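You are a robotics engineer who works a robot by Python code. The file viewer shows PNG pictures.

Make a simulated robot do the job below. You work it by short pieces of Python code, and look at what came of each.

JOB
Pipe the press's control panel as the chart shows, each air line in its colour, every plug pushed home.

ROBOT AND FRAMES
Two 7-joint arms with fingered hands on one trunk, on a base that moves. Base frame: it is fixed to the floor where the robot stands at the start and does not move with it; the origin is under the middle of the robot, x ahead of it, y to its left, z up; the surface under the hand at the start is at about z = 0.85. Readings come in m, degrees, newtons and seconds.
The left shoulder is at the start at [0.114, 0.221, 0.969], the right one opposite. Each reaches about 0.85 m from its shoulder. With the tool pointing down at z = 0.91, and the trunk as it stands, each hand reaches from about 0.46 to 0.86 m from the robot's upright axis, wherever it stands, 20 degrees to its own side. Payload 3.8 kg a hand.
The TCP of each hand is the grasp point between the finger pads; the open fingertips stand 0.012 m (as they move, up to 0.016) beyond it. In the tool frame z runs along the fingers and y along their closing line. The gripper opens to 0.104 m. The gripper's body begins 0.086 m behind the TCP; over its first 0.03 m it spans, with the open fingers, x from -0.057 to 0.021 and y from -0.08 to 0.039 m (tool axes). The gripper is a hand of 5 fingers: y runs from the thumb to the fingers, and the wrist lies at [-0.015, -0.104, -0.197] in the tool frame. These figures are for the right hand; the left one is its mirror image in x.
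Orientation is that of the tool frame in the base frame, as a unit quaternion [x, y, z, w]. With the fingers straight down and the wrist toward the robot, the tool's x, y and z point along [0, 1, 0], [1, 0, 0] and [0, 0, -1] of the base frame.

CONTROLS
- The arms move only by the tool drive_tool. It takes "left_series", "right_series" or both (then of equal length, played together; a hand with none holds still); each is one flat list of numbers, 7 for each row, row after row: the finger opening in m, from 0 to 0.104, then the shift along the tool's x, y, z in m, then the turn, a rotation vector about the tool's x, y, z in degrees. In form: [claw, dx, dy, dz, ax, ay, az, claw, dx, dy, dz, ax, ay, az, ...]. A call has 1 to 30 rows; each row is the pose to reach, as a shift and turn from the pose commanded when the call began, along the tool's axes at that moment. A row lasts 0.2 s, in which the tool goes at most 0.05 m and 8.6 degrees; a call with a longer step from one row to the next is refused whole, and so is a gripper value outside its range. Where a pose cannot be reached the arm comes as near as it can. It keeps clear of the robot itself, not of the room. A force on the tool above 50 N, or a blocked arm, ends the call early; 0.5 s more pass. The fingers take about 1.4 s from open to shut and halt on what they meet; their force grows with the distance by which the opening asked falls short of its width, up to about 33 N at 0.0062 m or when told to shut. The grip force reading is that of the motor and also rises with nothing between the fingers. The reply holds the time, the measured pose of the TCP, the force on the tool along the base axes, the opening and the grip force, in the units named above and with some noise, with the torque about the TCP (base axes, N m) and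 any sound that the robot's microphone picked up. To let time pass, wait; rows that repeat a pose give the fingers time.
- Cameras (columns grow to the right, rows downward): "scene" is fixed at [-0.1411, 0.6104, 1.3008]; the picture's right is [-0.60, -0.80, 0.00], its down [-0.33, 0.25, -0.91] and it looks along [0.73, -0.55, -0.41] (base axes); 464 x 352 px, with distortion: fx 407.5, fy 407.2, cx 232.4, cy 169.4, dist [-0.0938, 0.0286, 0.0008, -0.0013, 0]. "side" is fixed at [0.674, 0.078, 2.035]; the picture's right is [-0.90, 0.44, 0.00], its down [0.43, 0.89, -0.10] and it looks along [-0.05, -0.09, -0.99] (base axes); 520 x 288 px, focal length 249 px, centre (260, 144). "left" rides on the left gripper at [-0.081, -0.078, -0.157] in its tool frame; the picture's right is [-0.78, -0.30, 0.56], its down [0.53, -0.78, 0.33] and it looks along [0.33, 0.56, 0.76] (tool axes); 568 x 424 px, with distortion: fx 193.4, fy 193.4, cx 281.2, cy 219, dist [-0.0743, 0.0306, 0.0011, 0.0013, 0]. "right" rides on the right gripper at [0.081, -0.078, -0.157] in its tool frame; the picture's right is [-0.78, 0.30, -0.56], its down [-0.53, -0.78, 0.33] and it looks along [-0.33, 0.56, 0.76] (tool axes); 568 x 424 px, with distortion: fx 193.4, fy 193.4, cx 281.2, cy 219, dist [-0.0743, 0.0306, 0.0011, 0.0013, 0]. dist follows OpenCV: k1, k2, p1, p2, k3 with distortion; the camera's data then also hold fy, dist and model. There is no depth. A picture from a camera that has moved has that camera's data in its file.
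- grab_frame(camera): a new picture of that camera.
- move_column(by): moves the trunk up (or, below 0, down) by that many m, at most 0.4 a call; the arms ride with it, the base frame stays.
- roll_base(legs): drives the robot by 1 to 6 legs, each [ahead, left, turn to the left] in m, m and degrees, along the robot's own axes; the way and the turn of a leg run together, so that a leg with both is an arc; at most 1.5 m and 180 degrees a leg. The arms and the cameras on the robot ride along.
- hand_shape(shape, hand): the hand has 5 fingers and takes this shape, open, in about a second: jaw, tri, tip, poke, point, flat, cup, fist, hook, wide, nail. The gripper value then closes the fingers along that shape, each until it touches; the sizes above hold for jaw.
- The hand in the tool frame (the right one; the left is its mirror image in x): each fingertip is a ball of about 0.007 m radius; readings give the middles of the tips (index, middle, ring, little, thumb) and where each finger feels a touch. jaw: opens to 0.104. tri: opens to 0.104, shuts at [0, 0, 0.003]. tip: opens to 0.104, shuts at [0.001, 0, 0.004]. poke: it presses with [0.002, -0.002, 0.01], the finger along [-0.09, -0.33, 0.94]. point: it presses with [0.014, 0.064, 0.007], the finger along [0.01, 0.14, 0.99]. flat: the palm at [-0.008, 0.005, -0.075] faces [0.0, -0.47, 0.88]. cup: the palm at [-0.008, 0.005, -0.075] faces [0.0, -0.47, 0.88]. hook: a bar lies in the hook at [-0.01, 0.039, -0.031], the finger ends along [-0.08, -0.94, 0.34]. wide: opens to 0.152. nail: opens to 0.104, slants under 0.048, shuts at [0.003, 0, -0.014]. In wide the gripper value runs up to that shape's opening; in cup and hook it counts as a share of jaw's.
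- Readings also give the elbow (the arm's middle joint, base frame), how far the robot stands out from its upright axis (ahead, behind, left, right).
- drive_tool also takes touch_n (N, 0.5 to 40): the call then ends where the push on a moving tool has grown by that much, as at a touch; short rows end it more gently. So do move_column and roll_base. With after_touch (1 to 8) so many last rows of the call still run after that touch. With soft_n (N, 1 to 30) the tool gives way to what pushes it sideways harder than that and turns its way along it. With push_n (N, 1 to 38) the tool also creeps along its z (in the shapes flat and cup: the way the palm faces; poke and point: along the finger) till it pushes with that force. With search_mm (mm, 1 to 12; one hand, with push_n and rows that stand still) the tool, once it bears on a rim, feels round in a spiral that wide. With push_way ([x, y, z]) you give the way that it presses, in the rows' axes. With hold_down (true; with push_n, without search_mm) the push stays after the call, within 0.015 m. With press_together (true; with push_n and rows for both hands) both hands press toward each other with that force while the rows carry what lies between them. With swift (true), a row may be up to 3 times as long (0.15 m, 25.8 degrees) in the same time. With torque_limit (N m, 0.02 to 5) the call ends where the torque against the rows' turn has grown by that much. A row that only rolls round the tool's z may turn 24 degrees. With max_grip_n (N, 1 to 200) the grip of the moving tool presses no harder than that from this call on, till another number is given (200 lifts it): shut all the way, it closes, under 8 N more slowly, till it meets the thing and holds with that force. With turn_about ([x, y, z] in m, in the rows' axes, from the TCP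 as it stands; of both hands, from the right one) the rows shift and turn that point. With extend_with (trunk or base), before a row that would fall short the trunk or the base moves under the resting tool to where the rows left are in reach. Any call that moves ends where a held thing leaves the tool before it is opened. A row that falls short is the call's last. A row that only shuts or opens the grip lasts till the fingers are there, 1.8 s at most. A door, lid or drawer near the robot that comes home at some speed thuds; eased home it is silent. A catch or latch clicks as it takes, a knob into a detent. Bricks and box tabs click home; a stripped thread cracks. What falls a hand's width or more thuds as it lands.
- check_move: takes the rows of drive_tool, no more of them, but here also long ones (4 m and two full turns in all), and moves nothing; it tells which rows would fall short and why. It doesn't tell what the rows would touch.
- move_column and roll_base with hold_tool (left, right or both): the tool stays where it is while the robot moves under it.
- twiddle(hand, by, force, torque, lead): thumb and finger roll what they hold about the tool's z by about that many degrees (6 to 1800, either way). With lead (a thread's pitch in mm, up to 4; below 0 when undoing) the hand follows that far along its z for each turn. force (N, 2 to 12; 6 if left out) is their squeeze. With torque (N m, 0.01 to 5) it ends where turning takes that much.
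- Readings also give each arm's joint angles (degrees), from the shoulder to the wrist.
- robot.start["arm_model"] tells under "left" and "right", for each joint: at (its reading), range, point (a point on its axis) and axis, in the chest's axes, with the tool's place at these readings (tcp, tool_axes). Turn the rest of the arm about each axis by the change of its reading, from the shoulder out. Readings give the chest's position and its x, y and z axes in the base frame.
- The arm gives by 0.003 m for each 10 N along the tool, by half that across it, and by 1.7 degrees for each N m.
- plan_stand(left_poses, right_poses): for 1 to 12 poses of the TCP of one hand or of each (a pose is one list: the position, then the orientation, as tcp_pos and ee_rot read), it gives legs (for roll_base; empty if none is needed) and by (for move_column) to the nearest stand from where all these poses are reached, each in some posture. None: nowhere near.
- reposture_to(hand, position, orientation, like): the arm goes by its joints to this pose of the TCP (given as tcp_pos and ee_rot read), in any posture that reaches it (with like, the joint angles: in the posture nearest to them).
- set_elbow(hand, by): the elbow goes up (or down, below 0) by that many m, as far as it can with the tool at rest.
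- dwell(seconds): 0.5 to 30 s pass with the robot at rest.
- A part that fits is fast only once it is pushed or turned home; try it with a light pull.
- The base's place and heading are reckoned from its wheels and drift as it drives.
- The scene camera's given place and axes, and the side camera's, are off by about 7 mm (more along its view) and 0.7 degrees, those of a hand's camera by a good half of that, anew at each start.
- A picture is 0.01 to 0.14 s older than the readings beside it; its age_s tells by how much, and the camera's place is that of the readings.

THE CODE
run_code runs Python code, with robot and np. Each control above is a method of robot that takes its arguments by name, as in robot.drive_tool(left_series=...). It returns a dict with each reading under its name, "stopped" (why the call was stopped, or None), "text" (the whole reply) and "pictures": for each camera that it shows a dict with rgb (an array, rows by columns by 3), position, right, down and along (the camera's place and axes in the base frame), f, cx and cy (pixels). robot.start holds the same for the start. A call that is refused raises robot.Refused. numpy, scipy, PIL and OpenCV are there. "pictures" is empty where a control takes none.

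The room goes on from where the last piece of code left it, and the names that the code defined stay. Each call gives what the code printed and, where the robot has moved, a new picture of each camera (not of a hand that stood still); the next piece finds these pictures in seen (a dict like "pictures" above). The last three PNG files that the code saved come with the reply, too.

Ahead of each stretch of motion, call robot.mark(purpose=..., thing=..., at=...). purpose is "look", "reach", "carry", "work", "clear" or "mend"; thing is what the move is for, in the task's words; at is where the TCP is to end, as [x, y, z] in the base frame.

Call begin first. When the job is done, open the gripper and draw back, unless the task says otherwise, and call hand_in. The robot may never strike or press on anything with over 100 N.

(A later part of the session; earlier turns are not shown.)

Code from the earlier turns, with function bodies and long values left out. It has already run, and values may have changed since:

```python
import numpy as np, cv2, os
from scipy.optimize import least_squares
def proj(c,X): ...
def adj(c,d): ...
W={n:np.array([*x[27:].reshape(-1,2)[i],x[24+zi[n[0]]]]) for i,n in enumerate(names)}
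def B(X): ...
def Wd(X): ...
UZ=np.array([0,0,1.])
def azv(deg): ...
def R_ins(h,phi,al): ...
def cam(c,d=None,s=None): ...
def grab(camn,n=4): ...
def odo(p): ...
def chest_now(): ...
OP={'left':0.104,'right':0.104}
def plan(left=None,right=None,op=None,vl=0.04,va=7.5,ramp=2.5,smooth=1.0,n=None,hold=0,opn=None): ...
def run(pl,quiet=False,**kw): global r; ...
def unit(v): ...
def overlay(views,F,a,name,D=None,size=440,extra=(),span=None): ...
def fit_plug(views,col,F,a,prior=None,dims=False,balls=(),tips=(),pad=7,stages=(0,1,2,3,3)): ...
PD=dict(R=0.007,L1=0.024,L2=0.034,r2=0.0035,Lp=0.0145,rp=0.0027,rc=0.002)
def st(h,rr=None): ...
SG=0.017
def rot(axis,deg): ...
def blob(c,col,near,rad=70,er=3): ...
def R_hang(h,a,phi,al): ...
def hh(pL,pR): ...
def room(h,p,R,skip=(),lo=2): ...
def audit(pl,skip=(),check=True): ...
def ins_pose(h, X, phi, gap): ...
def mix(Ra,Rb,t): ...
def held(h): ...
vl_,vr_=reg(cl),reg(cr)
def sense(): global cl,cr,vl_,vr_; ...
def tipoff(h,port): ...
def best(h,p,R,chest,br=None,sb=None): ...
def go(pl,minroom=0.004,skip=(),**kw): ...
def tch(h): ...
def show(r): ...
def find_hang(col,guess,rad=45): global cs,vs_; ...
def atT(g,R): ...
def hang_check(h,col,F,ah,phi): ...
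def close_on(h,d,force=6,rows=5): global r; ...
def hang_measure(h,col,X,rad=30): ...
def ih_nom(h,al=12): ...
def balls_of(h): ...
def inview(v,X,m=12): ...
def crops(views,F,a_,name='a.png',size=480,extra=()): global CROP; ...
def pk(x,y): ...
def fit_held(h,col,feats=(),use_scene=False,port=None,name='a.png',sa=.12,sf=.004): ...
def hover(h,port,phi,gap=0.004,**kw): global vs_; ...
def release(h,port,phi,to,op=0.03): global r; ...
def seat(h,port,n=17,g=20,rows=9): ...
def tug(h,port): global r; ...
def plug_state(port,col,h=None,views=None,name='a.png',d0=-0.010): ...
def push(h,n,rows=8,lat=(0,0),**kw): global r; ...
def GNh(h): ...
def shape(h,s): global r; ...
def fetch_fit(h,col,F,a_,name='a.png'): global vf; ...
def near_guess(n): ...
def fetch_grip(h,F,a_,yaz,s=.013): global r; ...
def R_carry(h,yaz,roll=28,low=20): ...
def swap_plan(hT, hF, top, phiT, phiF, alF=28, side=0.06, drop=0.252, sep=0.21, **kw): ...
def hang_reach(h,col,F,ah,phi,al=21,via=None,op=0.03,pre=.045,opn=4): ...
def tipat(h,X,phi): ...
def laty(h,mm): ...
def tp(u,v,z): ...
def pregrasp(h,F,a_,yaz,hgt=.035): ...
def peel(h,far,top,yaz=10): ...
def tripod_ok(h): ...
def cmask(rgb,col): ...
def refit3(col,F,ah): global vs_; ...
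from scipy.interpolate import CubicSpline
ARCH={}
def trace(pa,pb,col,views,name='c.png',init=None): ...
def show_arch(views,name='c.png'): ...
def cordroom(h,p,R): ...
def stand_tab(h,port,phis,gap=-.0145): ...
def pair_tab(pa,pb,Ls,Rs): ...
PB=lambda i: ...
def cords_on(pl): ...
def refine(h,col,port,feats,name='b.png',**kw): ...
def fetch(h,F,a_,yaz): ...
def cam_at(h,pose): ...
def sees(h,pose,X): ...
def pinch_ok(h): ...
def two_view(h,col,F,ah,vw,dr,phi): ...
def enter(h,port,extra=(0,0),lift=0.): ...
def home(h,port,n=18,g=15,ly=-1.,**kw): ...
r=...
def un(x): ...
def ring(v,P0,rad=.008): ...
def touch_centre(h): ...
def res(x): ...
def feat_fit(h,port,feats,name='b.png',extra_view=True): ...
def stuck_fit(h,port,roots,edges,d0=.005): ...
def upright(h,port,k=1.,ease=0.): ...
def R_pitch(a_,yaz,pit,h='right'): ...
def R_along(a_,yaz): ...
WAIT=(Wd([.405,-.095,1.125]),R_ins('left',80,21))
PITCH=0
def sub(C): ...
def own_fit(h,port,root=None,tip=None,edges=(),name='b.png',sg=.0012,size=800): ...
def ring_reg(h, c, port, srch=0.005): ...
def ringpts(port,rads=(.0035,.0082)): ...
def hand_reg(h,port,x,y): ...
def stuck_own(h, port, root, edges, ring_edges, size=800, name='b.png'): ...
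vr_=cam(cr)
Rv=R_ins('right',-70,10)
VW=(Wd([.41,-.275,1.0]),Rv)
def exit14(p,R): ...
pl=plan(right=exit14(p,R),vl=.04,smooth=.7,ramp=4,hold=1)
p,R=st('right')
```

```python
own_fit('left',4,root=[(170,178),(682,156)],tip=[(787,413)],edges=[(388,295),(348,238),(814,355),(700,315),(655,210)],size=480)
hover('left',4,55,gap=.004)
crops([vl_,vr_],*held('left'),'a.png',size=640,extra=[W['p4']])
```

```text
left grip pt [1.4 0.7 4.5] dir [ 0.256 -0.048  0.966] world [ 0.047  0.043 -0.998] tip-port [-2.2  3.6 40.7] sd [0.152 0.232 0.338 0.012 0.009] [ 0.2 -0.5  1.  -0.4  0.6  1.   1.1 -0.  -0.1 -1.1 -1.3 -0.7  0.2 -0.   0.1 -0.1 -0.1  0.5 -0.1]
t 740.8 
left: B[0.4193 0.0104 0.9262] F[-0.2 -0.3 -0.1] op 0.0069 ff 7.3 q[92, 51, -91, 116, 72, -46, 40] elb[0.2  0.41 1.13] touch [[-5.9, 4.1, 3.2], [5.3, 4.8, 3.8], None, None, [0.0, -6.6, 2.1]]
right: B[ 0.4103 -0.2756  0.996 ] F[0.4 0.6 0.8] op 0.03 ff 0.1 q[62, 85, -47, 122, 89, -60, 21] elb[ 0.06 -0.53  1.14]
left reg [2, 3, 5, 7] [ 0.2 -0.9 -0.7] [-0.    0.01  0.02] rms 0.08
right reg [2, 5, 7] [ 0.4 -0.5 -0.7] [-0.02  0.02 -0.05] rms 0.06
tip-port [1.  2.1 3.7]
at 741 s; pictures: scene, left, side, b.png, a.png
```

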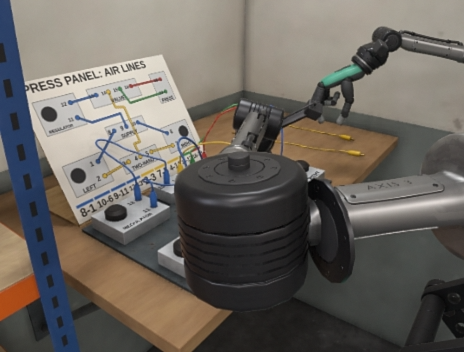

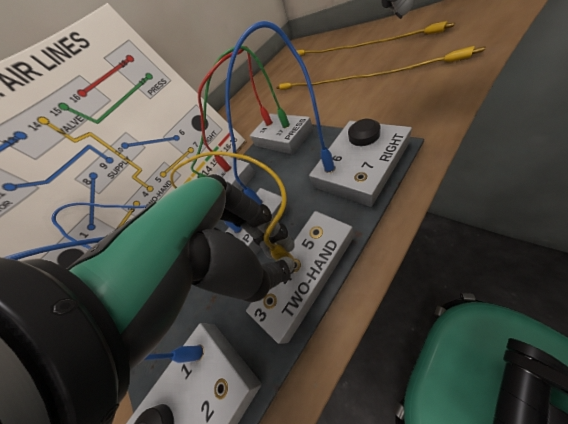

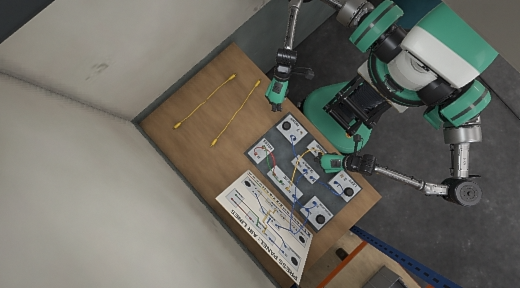

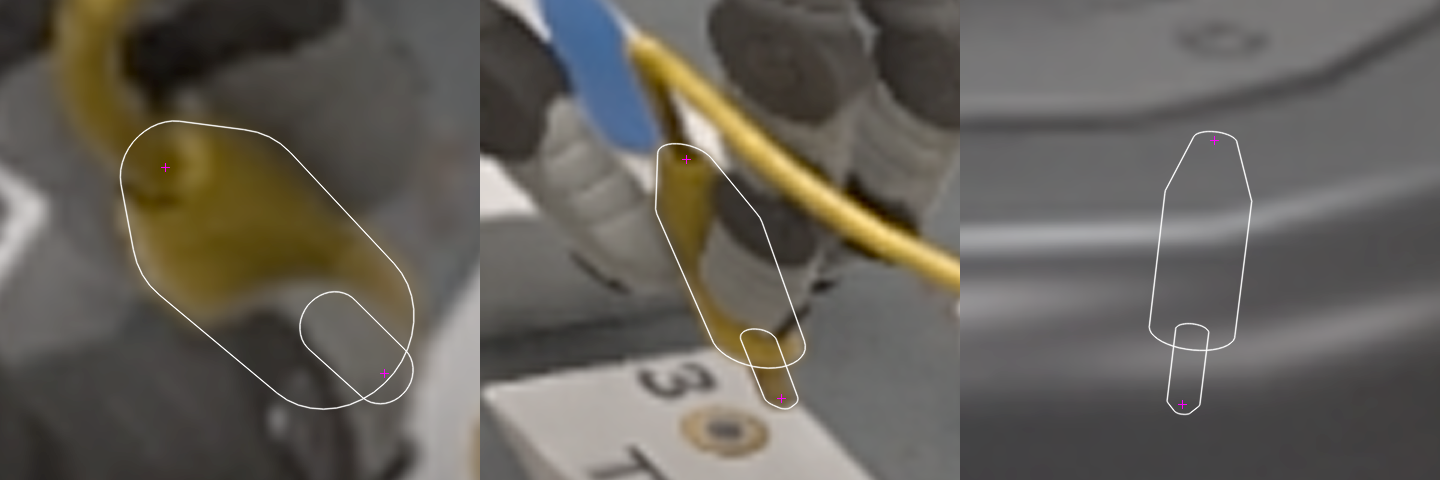

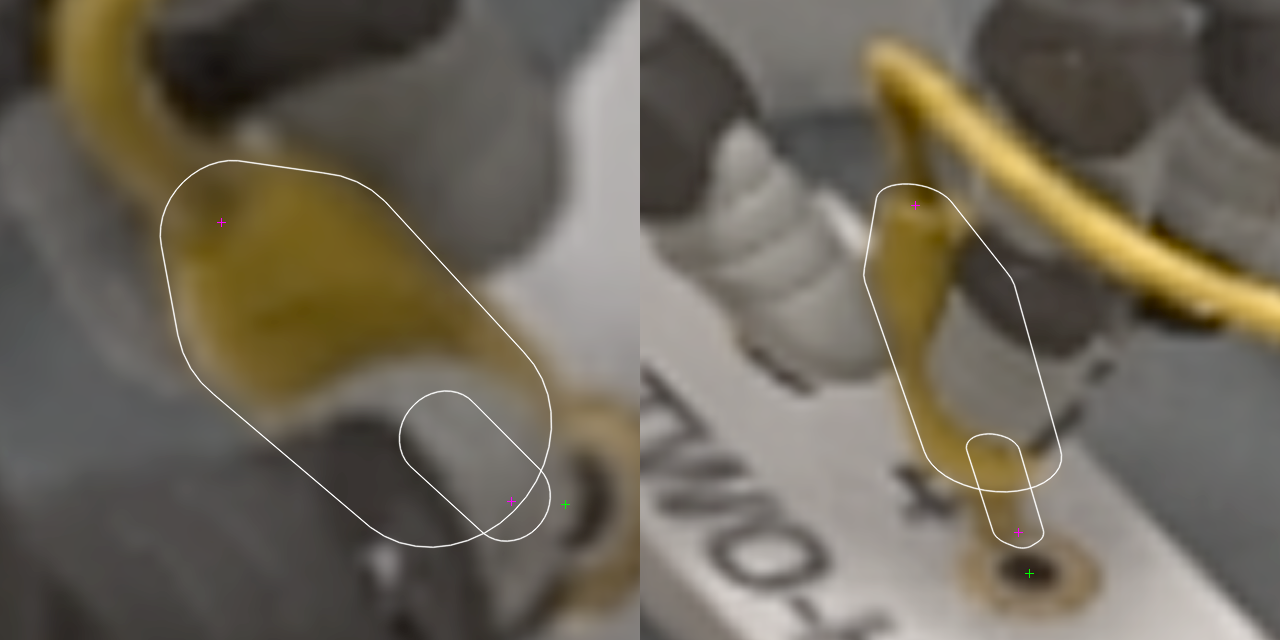

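```python
own_fit('left',4,root=[(205,212),(915,213)],tip=[(999,535)],edges=[(400,205),(520,340),(200,385),(178,320),(880,330),(912,440),(1050,452)],size=640); print(touch_centre('left')*1e3)
```

```text
left grip pt [1.1 0.4 4.3] dir [ 0.229 -0.094  0.969] world [-0.051  0.01  -0.999] tip-port [-1.   2.1  3.9] sd [0.18  0.168 0.401 0.013 0.011] [ 1.5  0.2  1.3 -1.8  0.7  0.3  1.   0.   0.9 -0.3 -0.4 -0.7  0.  -0.4 -0.6  0.  -0.1 -0.1  0.1  0.1  0.3]
[-0.0617  0.3885  3.0333]
at 741 s; pictures: b.png
```

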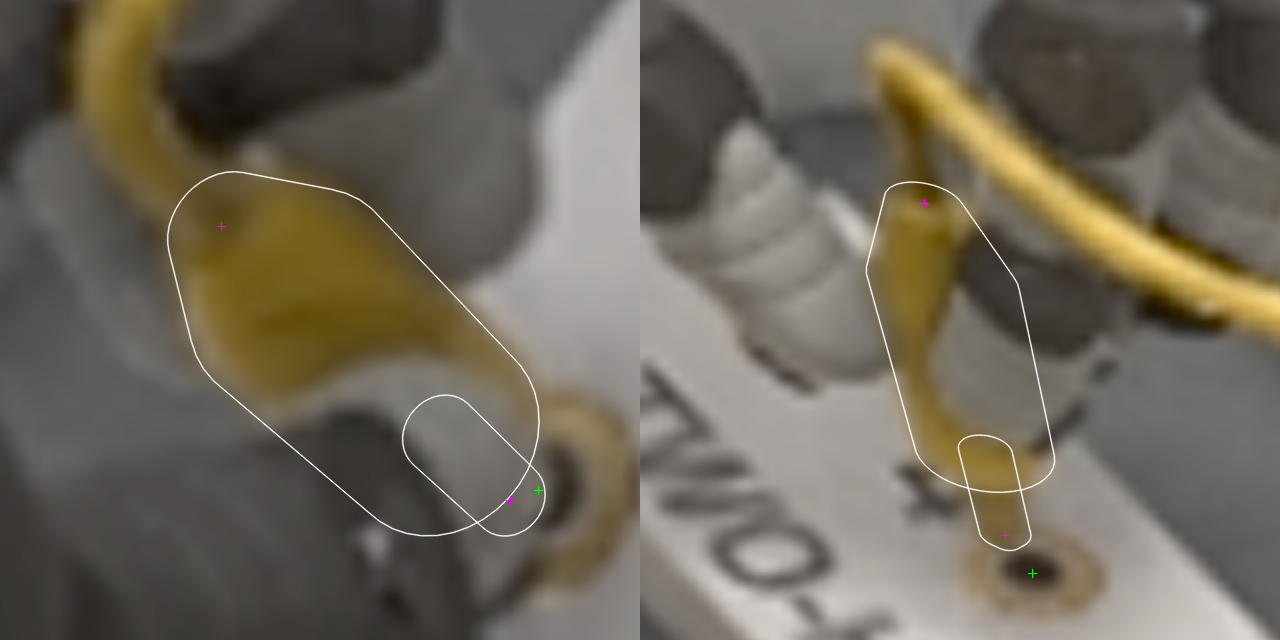

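```python
def enter(h,port,extra=(0,0),lift=0.,k=1.):
    o=tipoff(h,port); p,R=st(h); F,a_=held(h); T=F+a_*PD['Lp']; ax=np.cross(a_,-UZ); ang=min(6,np.degrees(np.arcsin(np.linalg.norm(ax))))*k; Q=rot(unit(ax),ang)
    p=T+Q@(p-T); R=Q@R; d=-Wd([o[0]-extra[0],o[1]-extra[1],0])*1e-3; dep=(o[2]+9.5)*1e-3
    ps=[(p+d+UZ*lift,R),(p+d+UZ*(lift-.0005),R)]+[(p+d-UZ*z,R) for z in np.arange(.0015-lift,dep,.0013)]
    run(({h:ps},{h:[OP[h]]*len(ps)}),quiet=True,touch_n=6); o=tipoff(h,port); print('entered',o.round(1),B(r[h+'_force']).round(1),'stopped' if r['stopped'] else '',r[h+'_opening'],tch(h)); return o[2]<-3.5
ok4=home('left',4,n=19,g=15); print(ok4)
sense(); crops([vl_,vr_],W['p4']+UZ*.005,-UZ,'a.png',size=640)
```

```text
entered [ 1.4 -0.4 -7.6] [0.7 0.6 3.2]  0.0059 [[-6.3, 4.2, -1.5], [6.2, 6.4, 5.9], None, None, [1.3, -5.9, 2.1]]
t 745.7 
left: B[0.4217 0.0068 0.9035] F[-1.1  3.2 18.5] op 0.0037 ff 14.8 q[88, 52, -92, 118, 64, -42, 43] elb[0.2  0.42 1.12] touch [[-5.8, 1.7, -2.2], [6.7, 6.5, 5.6], None, None, [0.0, -6.6, 1.7]]
right: B[ 0.4103 -0.2755  0.9961] F[ 0.3 -0.3  0.2] op 0.03 ff 0.0 q[62, 85, -47, 122, 89, -60, 21] elb[ 0.06 -0.53  1.14]
EXTRA ['heard: snap']
depth [  2.   -1.4 -18.4]
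tug [ 1.6  0.4 -2.4] [  1.    0.3 -17.3] 0.0022 []
True
left reg [2, 5, 7] [ 0.3 -2.4  0.2] [ 0.02  0.   -0.02] rms 0.05
right reg [5, 7] [ 0.1 -0.8 -0.5] [-0.02  0.01 -0.01] rms 0.02
at 747 s; pictures: scene, left, side, a.png
```

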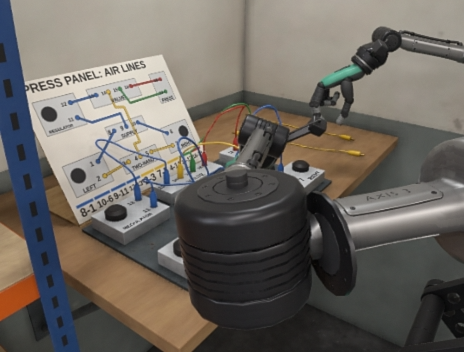

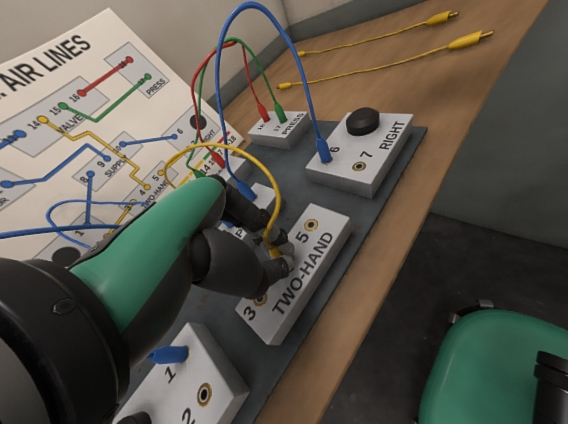

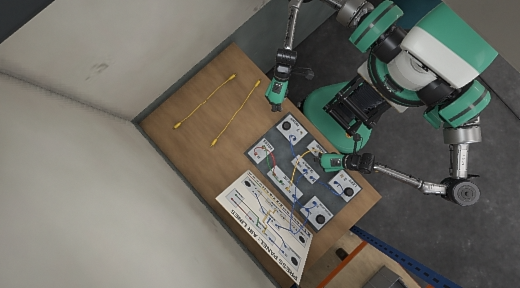

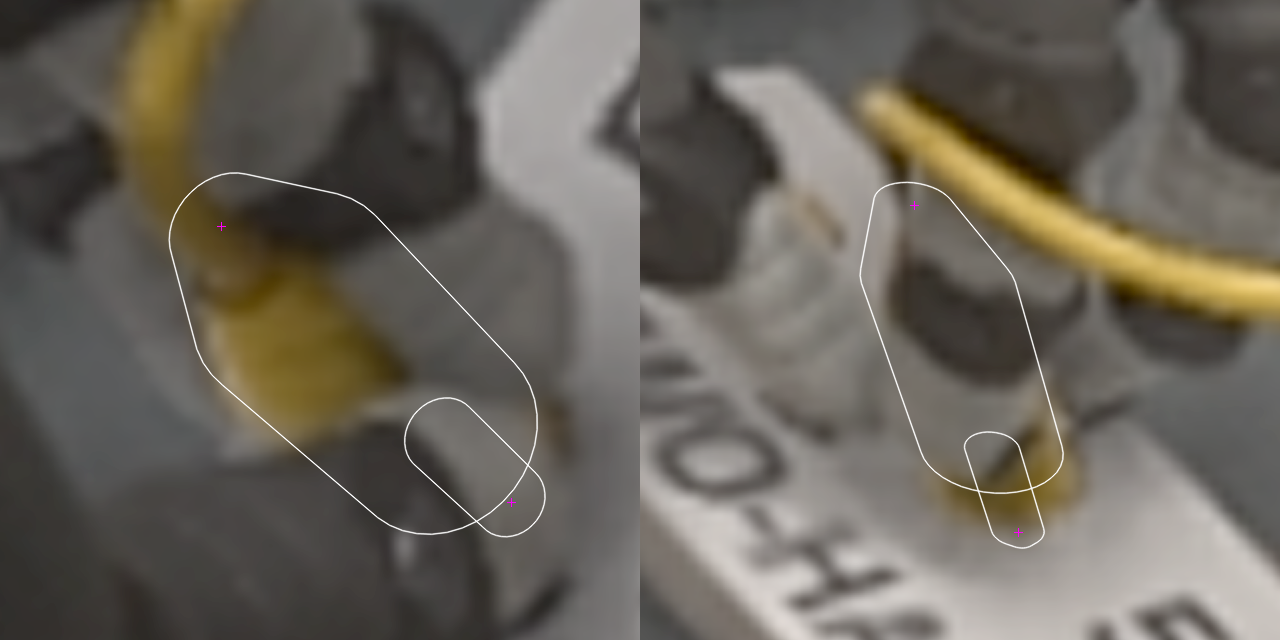

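```python
print(PITCH, WAIT[0], OP)
F,a_=near_guess('Y2n'); to=pregrasp('right',F,a_,-90,hgt=.06)
w=release('left',4,55,WAIT,op=.028); p,R=st('left')
wl=[(p+UZ*.015+azv(70)*.008,R),(p+UZ*.06+azv(90)*.02,R),(Wd([.405,.0,1.06]),mix(R,WAIT[1],.5)),WAIT]
robot.mark(purpose='reach',thing='second yellow air line',at=odo(to[0]))
pl=plan(left=wl,right=[to],vl=.035,smooth=.9,ramp=4,hold=1); cords_on(pl)
go(pl,skip=(4,),minroom=0); show(r)
sense(); vs_=cam(grab('scene',4))
```

```text
0 [0.4149 0.0296 1.125 ] {'left': 0.0, 'right': 0.028}
released 0.03 None
left cords [43, 43, 46, 61, 83, 111, 105, 104, 105, 105]
right cords [110, 125, 156, 186, 167, 154, 152, 165, 178, 178]
left room {'blocks': 21}
t 751.8 
left: B[ 0.4043 -0.0949  1.1255] F[ 0.2  0.9 -0.6] op 0.0293 ff 0.1 q[112, 30, -79, 110, 77, -74, 82] elb[0.25 0.32 1.23]
right: B[ 0.389  -0.4491  0.9009] F[ 0.1 -0.1  0.1] op 0.03 ff 0.0 q[56, 78, -54, 117, 47, -104, 112] elb[ 0.08 -0.52  1.11]
left miss [-0.7  0.1  0.5] 0.44
right miss [-0.6  0.  -2.6] 0.47
t 751.8 
left: B[ 0.4043 -0.0949  1.1255] F[ 0.2  0.9 -0.6] op 0.0293 ff 0.1 q[112, 30, -79, 110, 77, -74, 82] elb[0.25 0.32 1.23]
right: B[ 0.389  -0.4491  0.9009] F[ 0.1 -0.1  0.1] op 0.03 ff 0.0 q[56, 78, -54, 117, 47, -104, 112] elb[ 0.08 -0.52  1.11]
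left reg [2, 5, 7] [ 1.2 -0.7  0.3] [0.03 0.   0.01] rms 0.03
right no ports
at 752 s; pictures: scene, right, left, side
```

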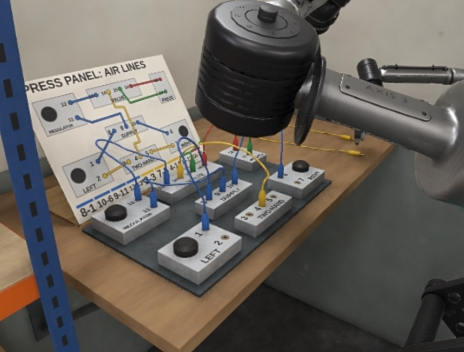

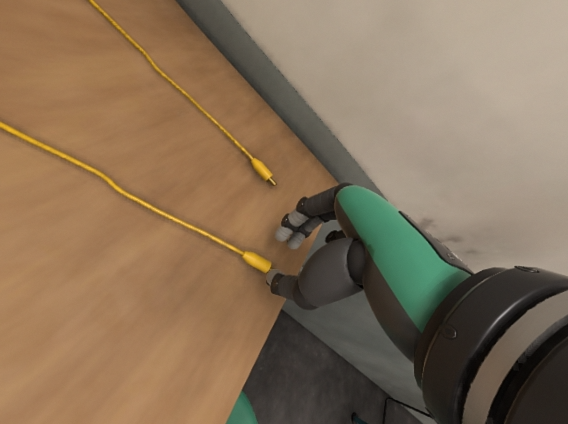

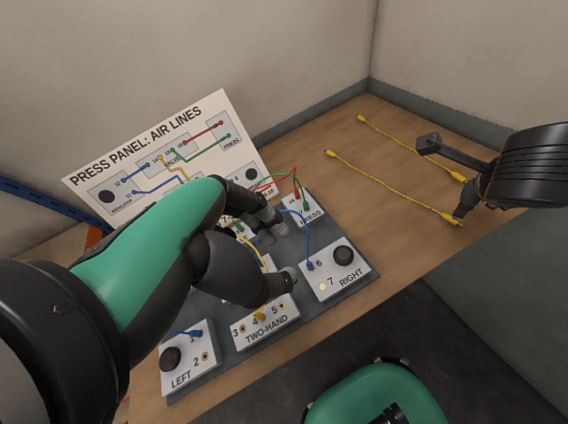

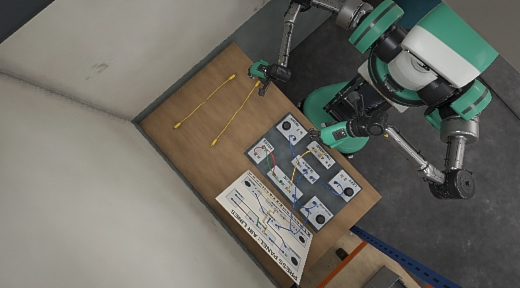

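```python
vs_=cam(grab('scene',8))
plug_state(4,'Y',d0=-.014,views=[vs_],name='a.png'); plug_state(14,'Y',d0=-.014,views=[vs_],name='b.png')
```

```text
port 4 face over ring -0.1 mm lean [0.1 0.4]
port 14 face over ring 0.5 mm lean [-1.5 -1.2]
at 752 s; pictures: a.png, b.png
```

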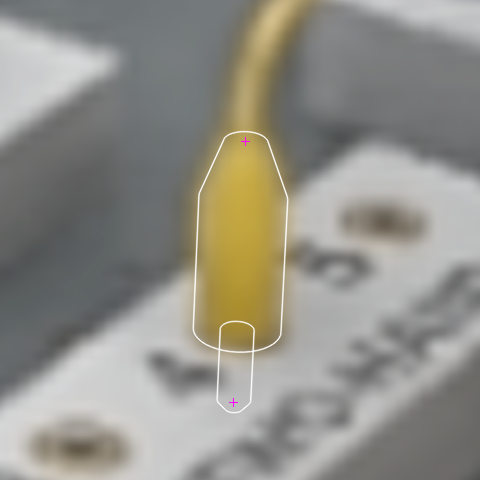

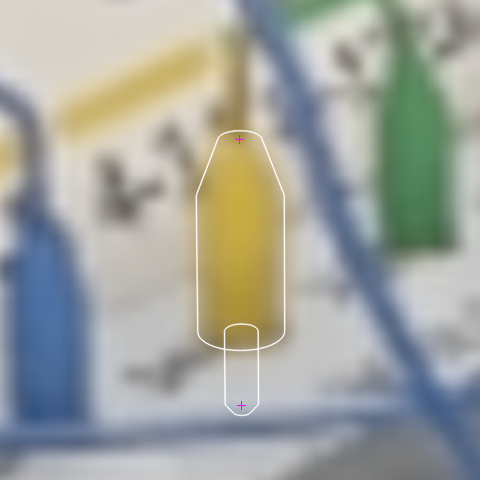

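```python
vside=cam(grab('side',4))
C=trace(4,14,'Y',[vs_,vside,vl_],init=np.array([Wd([.42+.216*(1-np.cos(np.pi*s))/2,.011,.92+.08*np.sin(np.pi*s)**.7]) for s in np.linspace(0,1,9)[1:-1]])); show_arch([vs_,vside,vl_])
shape('right','nail'); F,a_=near_guess('Y2n'); F,a_=fetch_fit('right','Y',F,a_)
```

```text
4 14 cost 382.7 [[0.421, 0.007, 0.92], [0.413, -0.014, 0.964], [0.458, -0.022, 0.983], [0.511, -0.029, 0.979], [0.562, -0.03, 0.97], [0.601, -0.013, 0.938], [0.636, 0.014, 0.92]]
plug [ 0.3775 -0.4505  0.858 ] az -168.6 in tool [-0.8 -0.4 60.3]
at 753 s; pictures: scene, right, side, c.png, a.png
```

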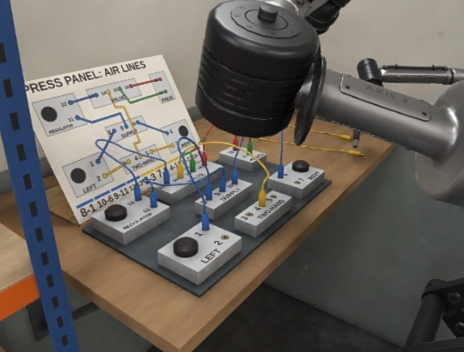

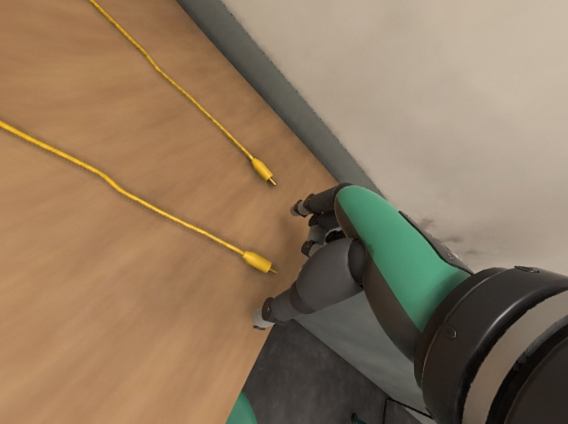

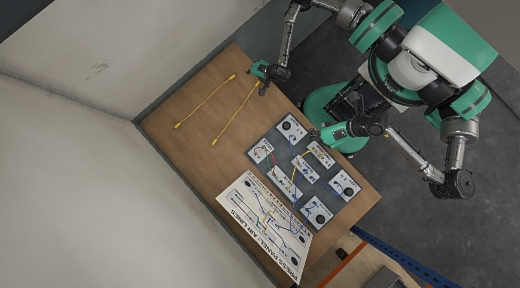

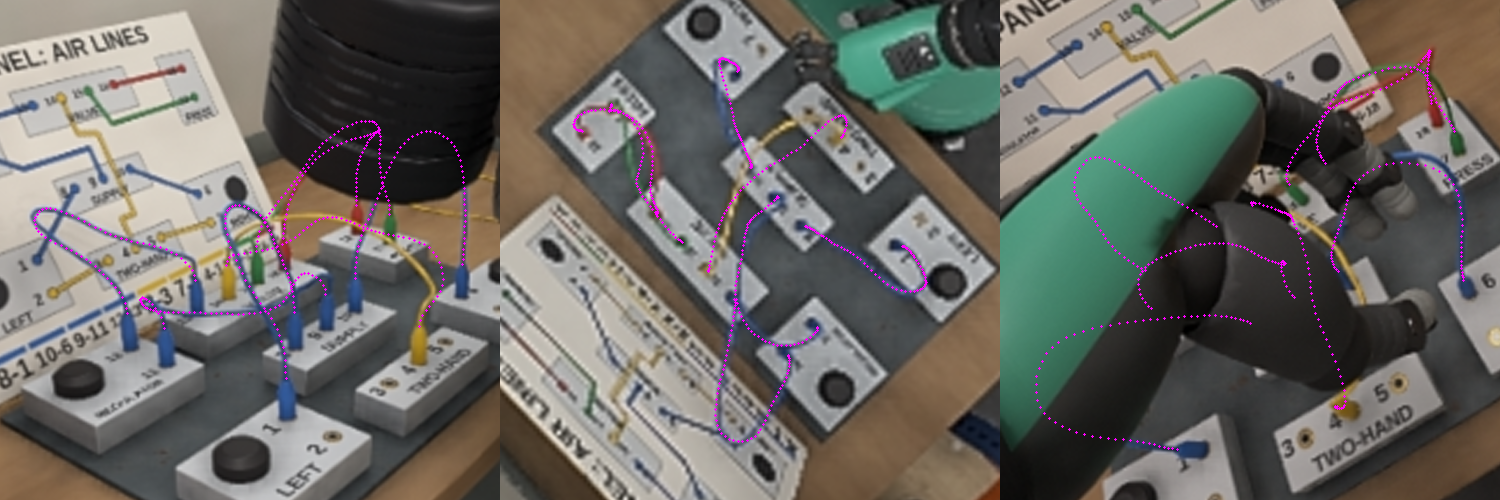

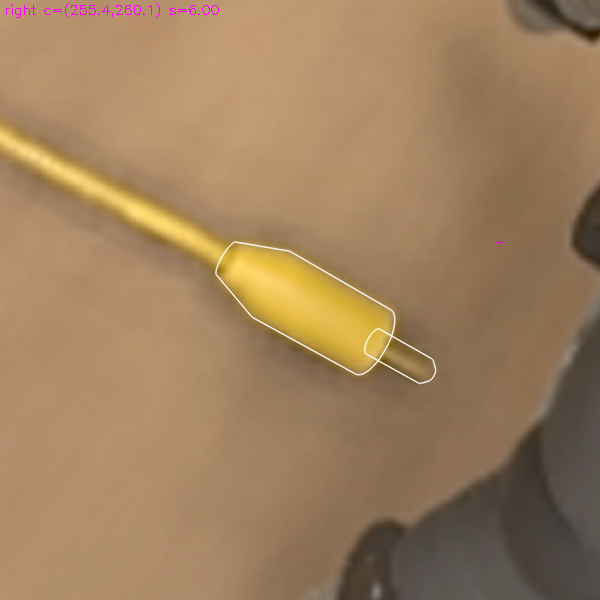

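```python
print(fetch('right',F,a_,-90),pinch_ok('right'))
ini=np.array([Wd(x) for x in [(.42,-.005,.955),(.445,-.03,.975),(.48,-.04,.98),(.52,-.04,.98),(.56,-.03,.975),(.595,-.012,.965),(.625,.008,.952)]])
C=trace(4,14,'Y',[vs_,vside],init=ini); show_arch([vs_,vside,vl_])
```

```text
op 0.0287
touch [-1.6  0.2  0.5] [-0.3  1.7  1.5]
t 759.1 
left: B[ 0.4056 -0.0954  1.1255] F[-0.1  0.1 -0.2] op 0.0293 ff 0.2 q[112, 30, -79, 110, 77, -73, 82] elb[0.26 0.32 1.22]
right: B[ 0.3888 -0.4485  0.8437] F[-1.2 -1.3  3.4] op 0.0093 ff 5.2 q[51, 76, -58, 114, 41, -98, 115] elb[ 0.08 -0.52  1.1 ] touch [[4.9, 8.9, -10.8], None, None, None, [3.3, -8.7, -15.1]]
t 760.5 
left: B[ 0.406  -0.0955  1.1254] F[-0.2 -0.3 -0.3] op 0.0293 ff 0.0 q[112, 30, -79, 110, 77, -74, 82] elb[0.26 0.32 1.23]
right: B[ 0.3886 -0.449   0.8787] F[0.  0.1 0.6] op 0.0086 ff 4.6 q[53, 77, -55, 116, 44, -102, 113] elb[ 0.08 -0.52  1.1 ] touch [[3.5, 6.2, -13.8], None, None, None, [3.6, -7.4, -13.4]]
True True
4 14 cost 284.4 [[0.421, 0.007, 0.92], [0.445, -0.001, 0.967], [0.48, -0.035, 0.975], [0.518, -0.067, 0.959], [0.568, -0.054, 0.954], [0.604, -0.013, 0.947], [0.636, 0.014, 0.92]]
at 760 s; pictures: scene, right, side, c.png
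```

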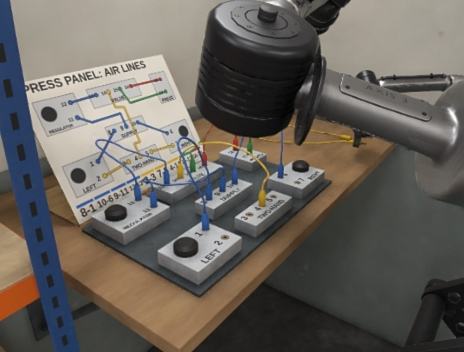

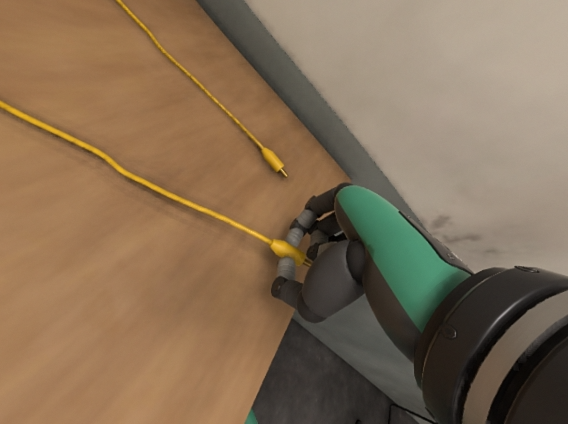

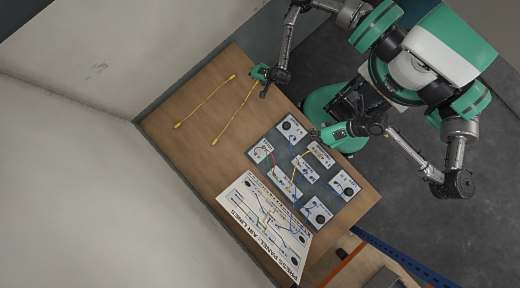

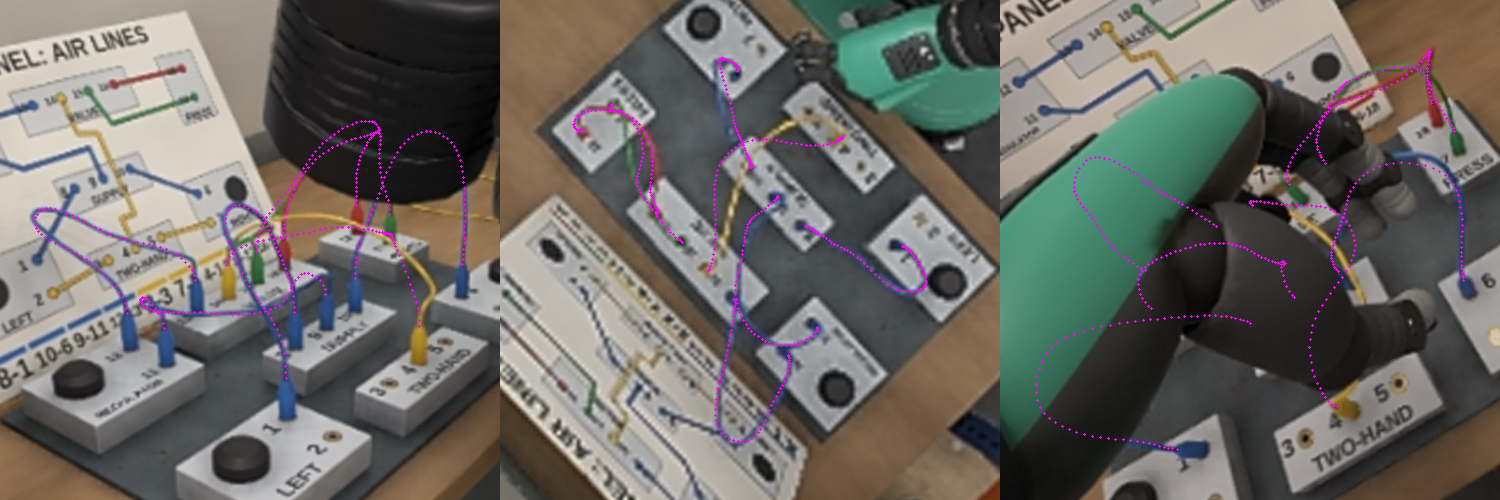

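```python
def arch_px(v,pts):
    U=np.vstack([proj(v,C) for C in ARCH.values()]); lo=U.min(0)-15; hi=U.max(0)+15; c=(lo+hi)/2; s=500/max(hi-lo); return (np.array(pts,float)-250)/s+c
def trace_by_hand(pa,pb,vp,init):
    A=W['p%d'%pa]+UZ*.034; Bp=W['p%d'%pb]+UZ*.034; t=np.linspace(0,1,9); ts=np.linspace(0,1,61)
    PL=[np.c_[[np.interp(np.linspace(0,len(P)-1,400),np.arange(len(P)),P[:,k]) for k in range(2)]].T for v,P in vp]
    def curve(x): return CubicSpline(t,np.r_[[A],x.reshape(-1,3),[Bp]],bc_type=((1,UZ*.32),(1,-UZ*.32)))(ts)
    def res(x):
        C=curve(x); sl=np.linalg.norm(np.diff(C,axis=0),axis=1)
        return np.concatenate([np.linalg.norm(proj(v,C)[:,None]-P[None],axis=2).min(1) for (v,_),P in zip(vp,PL)]+[(sl-sl.mean())/.0007,(np.diff(C,2,axis=0)/.0012).ravel()])
    s=least_squares(res,init.ravel(),x_scale=.005,diff_step=1e-3); C=curve(s.x); ARCH[(pa,pb)]=C; print(round(s.cost,1),B(C[::5]).round(3).tolist(),np.linalg.norm(np.diff(C,axis=0),axis=1).sum())
P1=arch_px(vs_,[(420,328),(430,300),(431,280),(418,260),(395,240),(360,224),(320,216),(280,219),(250,232),(232,250),(228,265)])
P2=arch_px(vside,[(337,140),(328,125),(305,120),(280,128),(260,145),(245,170),(232,205),(222,240),(212,268)])
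trace_by_hand(4,14,[(vs_,P1),(vside,P2)],ini); show_arch([vs_,vside,vl_])
p,R=st('right'); b=B(p); Rc=R_carry('right',10)
ws=[(Wd([b[0]+.03,b[1]+.005,.98]),mix(R,Rc,.08)),(Wd([b[0]+.10,b[1]+.02,1.12]),mix(R,Rc,.35)),(Wd([b[0]+.15,b[1]+.04,1.26]),mix(R,Rc,.65)),(Wd([b[0]+.11,b[1]+.09,1.36]),mix(R,Rc,.87)),(Wd([.425,-.29,1.40]),Rc)]
pl=plan(right=ws,vl=.028,ramp=6); audit(pl)
```

```text
19.3 [[0.421, 0.007, 0.92], [0.424, -0.008, 0.936], [0.435, -0.03, 0.944], [0.455, -0.043, 0.953], [0.478, -0.051, 0.96], [0.502, -0.052, 0.966], [0.526, -0.047, 0.971], [0.55, -0.037, 0.974], [0.572, -0.026, 0.974], [0.593, -0.013, 0.969], [0.611, -0.001, 0.958], [0.628, 0.01, 0.942], [0.636, 0.014, 0.92]] 0.3015063229375345
right {'wall': 189, 'rack': 578, 'bench': 29, 'blocks': 174, 'chart': 328, 'knob': 169, 'plugs': 208}
hands [205, 201, 194, 192, 180, 169, 162, 163, 164, 149, 137, 131, 129, 134, 135]
right [27, 27, 27, 27, 28, 29, 29, 28, 25, 25]
rows 29 ['every row is in reach']
at 760 s; pictures: scene, side, c.png
```

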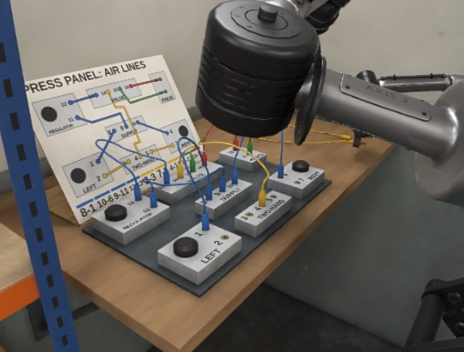

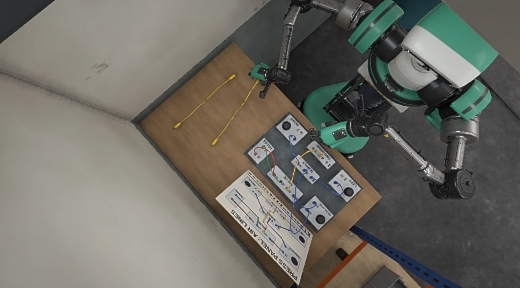

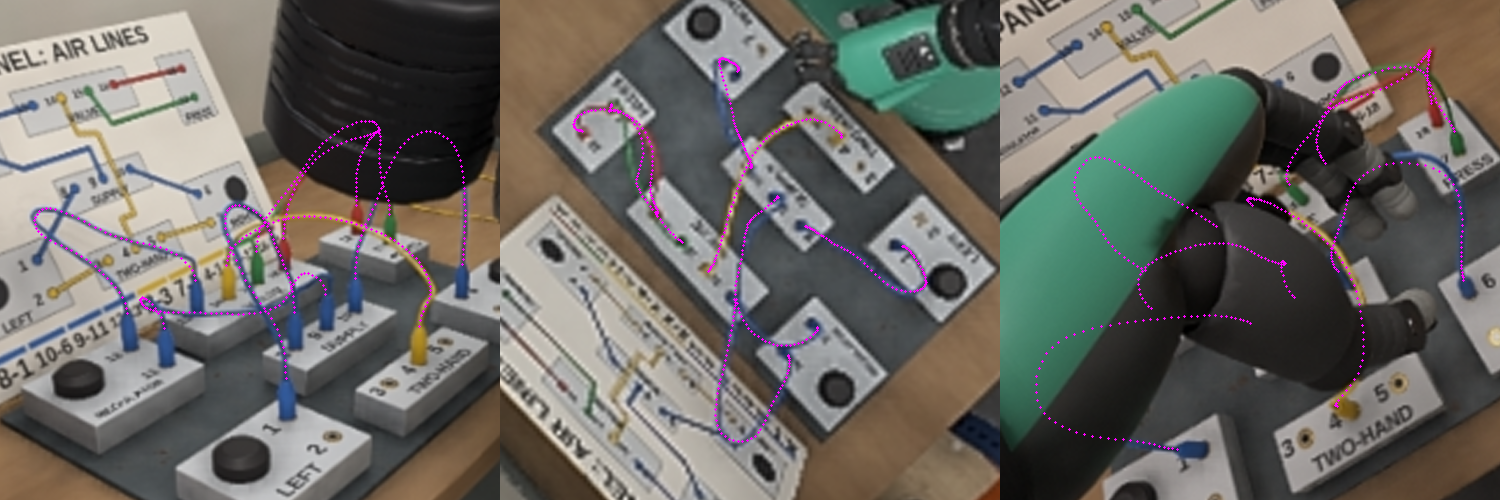

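```python
robot.mark(purpose='carry',thing='second yellow air line',at=odo(ws[-1][0]))
go(pl,minroom=.012); print(pinch_ok('right'))
guess=Wd([.425,-.25,1.045]); F,ah=hang_measure('left','Y',guess,rad=30)
```

```text
right room {'bench': 29}
t 766.8 
left: B[ 0.4061 -0.0954  1.1254] F[ 0.  -0.5 -0.9] op 0.0293 ff 0.1 q[112, 30, -79, 110, 77, -73, 82] elb[0.26 0.32 1.23]
right: B[ 0.4236 -0.2884  1.3987] F[ 0.2 -0.4  0.8] op 0.0093 ff 4.7 q[118, 49, -43, 103, 57, -107, 21] elb[ 0.19 -0.45  1.25] touch [[3.2, 4.9, -13.3], None, None, None, [2.2, -8.0, -14.7]]
right miss [-1.4  1.6 -1.3] 0.18
True
settled after 13 [nan nan] t 782.5
left reg [2, 7] [ 1.2 -0.6  0.3] [ 0.03 -0.    0.01] rms 0.03
right no ports
blob [ 0.4317 -0.2416  1.0618] score 3.2
face [ 0.431  -0.2409  1.0462] [ 0.0517 -0.0632 -0.9967]
at 783 s; pictures: scene, right, side, b.png
```

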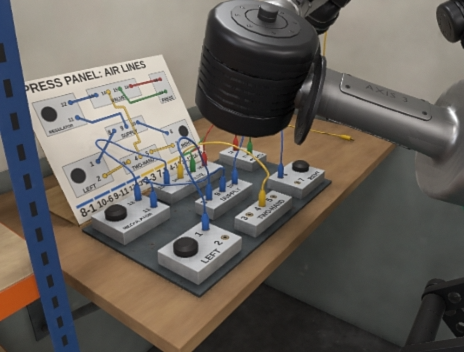

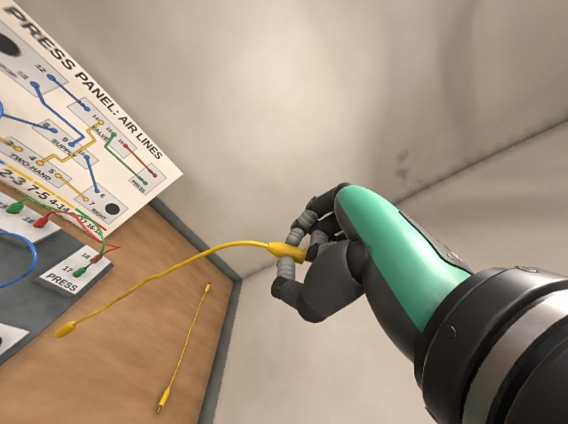

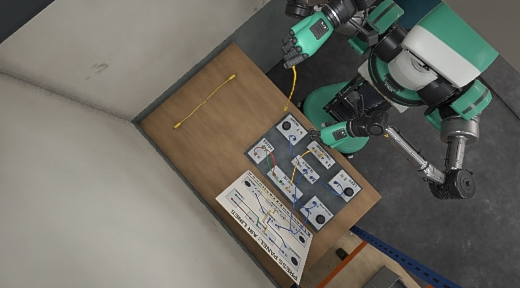

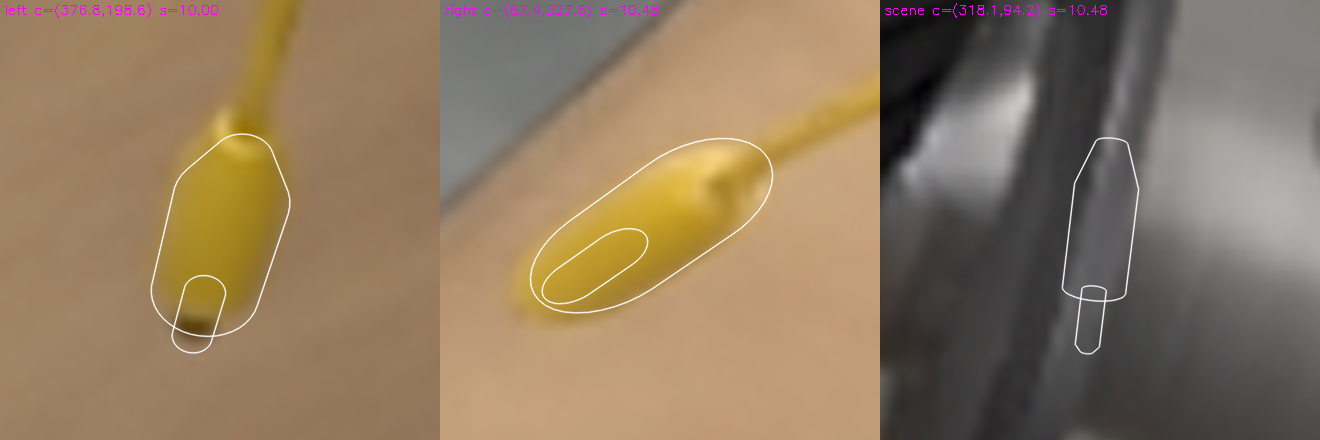

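```python
for v in (vl_,vr_):
    u=proj(v,F-ah*.015)[0].round().astype(int); print(v['rgb'][u[1],u[0]],v['rgb'][u[1]+12,u[0]+14],cmask(v['rgb'],'Y')[u[1],u[0]],cmask(v['rgb'],'Y')[u[1]+12,u[0]+14])
```

```text
[147 111  16] [127  95  67] 1.0 0.0
[187 140  23] [177 135  95] 1.0 0.0
at 783 s; pictures: none, as the robot has not moved
```

```python
def settle(h,col,guess,rad=45,maxn=10):
    global r
    last=None
    for i in range(maxn):
        c=grab(h,1); b=blob(c,col,proj(cam(c),guess)[0],rad+15)[0]
        if last is not None and np.linalg.norm(b-last)<.4: break
        last=b; r=robot.dwell(seconds=0.5)
    print('settled after',i,b.round(1),'t',r['t'])
def hang_refit(v,o,F,ah,col='Y'):
    Fo,ao=fit_plug([o],col,F,ah,stages=(1,2,3,3),prior=lambda F_,aa:np.r_[(aa-ah)/.05,((F_-F)@unit(F-o['position']))/.0005]); uo=proj(o,Fo-ao*.015)[0]
    F,a_=fit_plug([v],col,F,ah,stages=(1,2,3,3),prior=lambda F_,aa:np.r_[(aa-ao)/.08,(proj(o,F_-aa*.015)[0]-uo)/1.5]); print('face',B(F),B(a_),proj(o,F-a_*.015)[0]-uo); overlay([v,o],F,a_,'b.png'); return F,a_
F,ah=hang_refit(vl_,vr_,F,ah)
```

```text
face [ 0.4298 -0.239   1.0524] [ 0.0706 -0.0954 -0.9929] [ 0.9888 -2.2121]
at 783 s; pictures: b.png
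```

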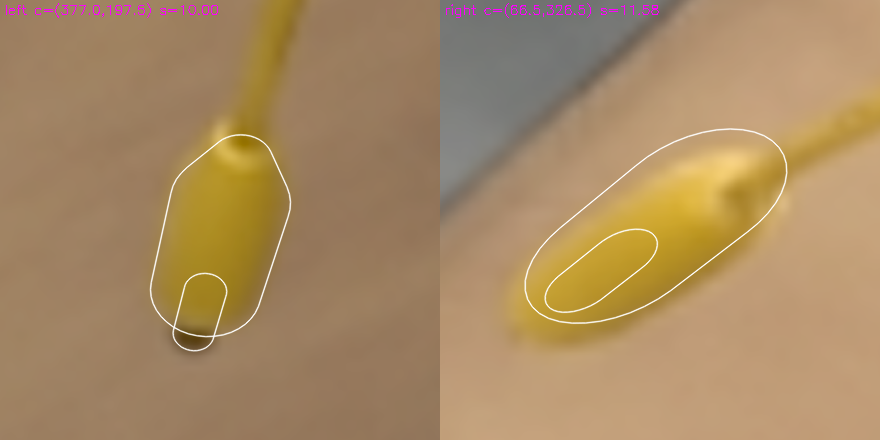

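```python
PCOL={1:'B',8:'B',6:'B',10:'B',9:'B',11:'B',12:'B',13:'B',15:'G',17:'G',16:'R',18:'R',4:'Y',14:'Y',2:'Y',3:'Y',5:'Y',7:'Y'}
def reg_plugs(v,ids,sr=.3,sp=.0015):
    X=[];U=[]
    for i in ids:
        P0=W['p%d'%i]
        if not inview(v,P0): continue
        d=unit(P0-v['position']); Fi,ai=fit_plug([v],PCOL[i],P0,-UZ,stages=(0,1,2,3),pad=5,prior=lambda F_,aa:np.r_[(aa+UZ)/.01,((F_-P0)@d)/.0003]); X.append(P0+UZ*.015); U.append(proj(v,Fi-ai*.015)[0])
    X=np.array(X);U=np.array(U); print((U-proj(v,X)).round(1).tolist())
    def mk(x):
        o=adj(v,np.r_[0,0,0,x[3:]]); o['position']=v['position']+x[:3]; return o
    s=least_squares(lambda x:np.r_[((proj(mk(x),X)-U)/.4).ravel(),x[:3]/sp,x[3:]/np.radians(sr)],np.zeros(6),x_scale=1e-3,loss='soft_l1'); o=mk(s.x); o['shift']=s.x[:3]
    print('shift',(B(s.x[:3])*1e3).round(1),np.degrees(s.x[3:]).round(2),'rms',np.sqrt(((proj(o,X)-U)**2).mean()).round(2)); return o
v2=reg_plugs(vr_,[15,16,17,18],sr=.12)
F,ah=fit_plug([vl_,v2],'Y',F,ah,stages=(1,2,3,3),prior=lambda F_,aa:(aa+UZ)/.2); print(B(F),B(ah)); overlay([vl_,v2],F,ah,'b.png')
```

```text
[[-2.8, 0.6], [-2.3, 0.6], [-1.7, 0.8], [19.6, -12.6]]
shift [ 1.4 -0.5  0.3] [-0.02  0.11  0.07] rms 8.75
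[ 0.4316 -0.2412  1.0478] [ 0.0497 -0.0605 -0.9969]
at 783 s; pictures: b.png
```

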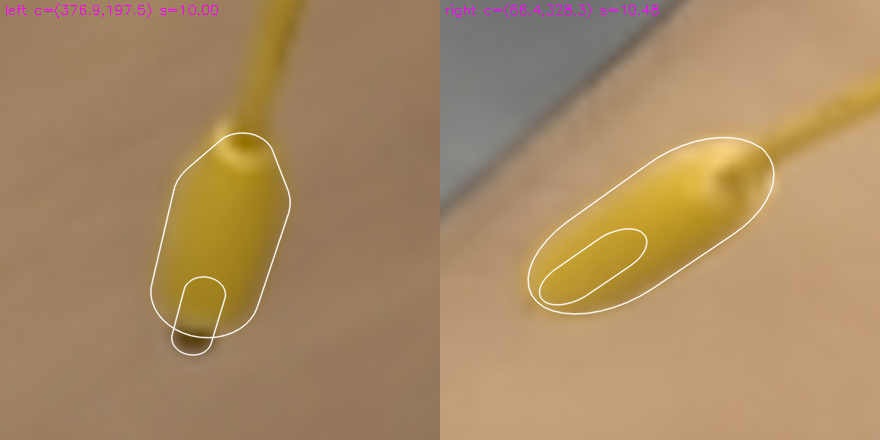

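```python
ah=unit(ah*.6-UZ*.4); Rg=R_hang('left',ah,78,21); g=F-ah*SG
cords_on(plan(left=[atT(g+azv(78)*.045,Rg),atT(g,Rg)],vl=.03,ramp=3,hold=1))
F2,a2,d=hang_reach('left','Y',F,ah,78)
```

```text
left cords [103, 78, 54, 56, 64]
t 785.1 
left: B[ 0.4308 -0.2399  1.0672] F[-0.6  0.5 -0.6] op 0.0308 ff 0.1 q[109, 4, -86, 89, 66, -66, 87] elb[0.29 0.2  1.21]
right: B[ 0.4227 -0.2874  1.3958] F[-0.7  0.7 -1. ] op 0.0088 ff 5.1 q[118, 48, -43, 102, 57, -107, 20] elb[ 0.19 -0.45  1.24] touch [[2.9, 5.6, -14.0], None, None, None, [3.8, -8.5, -15.0]]
left miss [ 0.5 -0.8 -0.7] 0.16
left reg [3, 5, 7] [ 0.4 -1.1 -0. ] [ 0.02  0.01 -0.  ] rms 0.06
right no ports
plug vs pinch: out -0.2 y -3.2 up 0.6 moved [-2.6  0.6 -0. ]
at 785 s; pictures: scene, left, side, a.png
```

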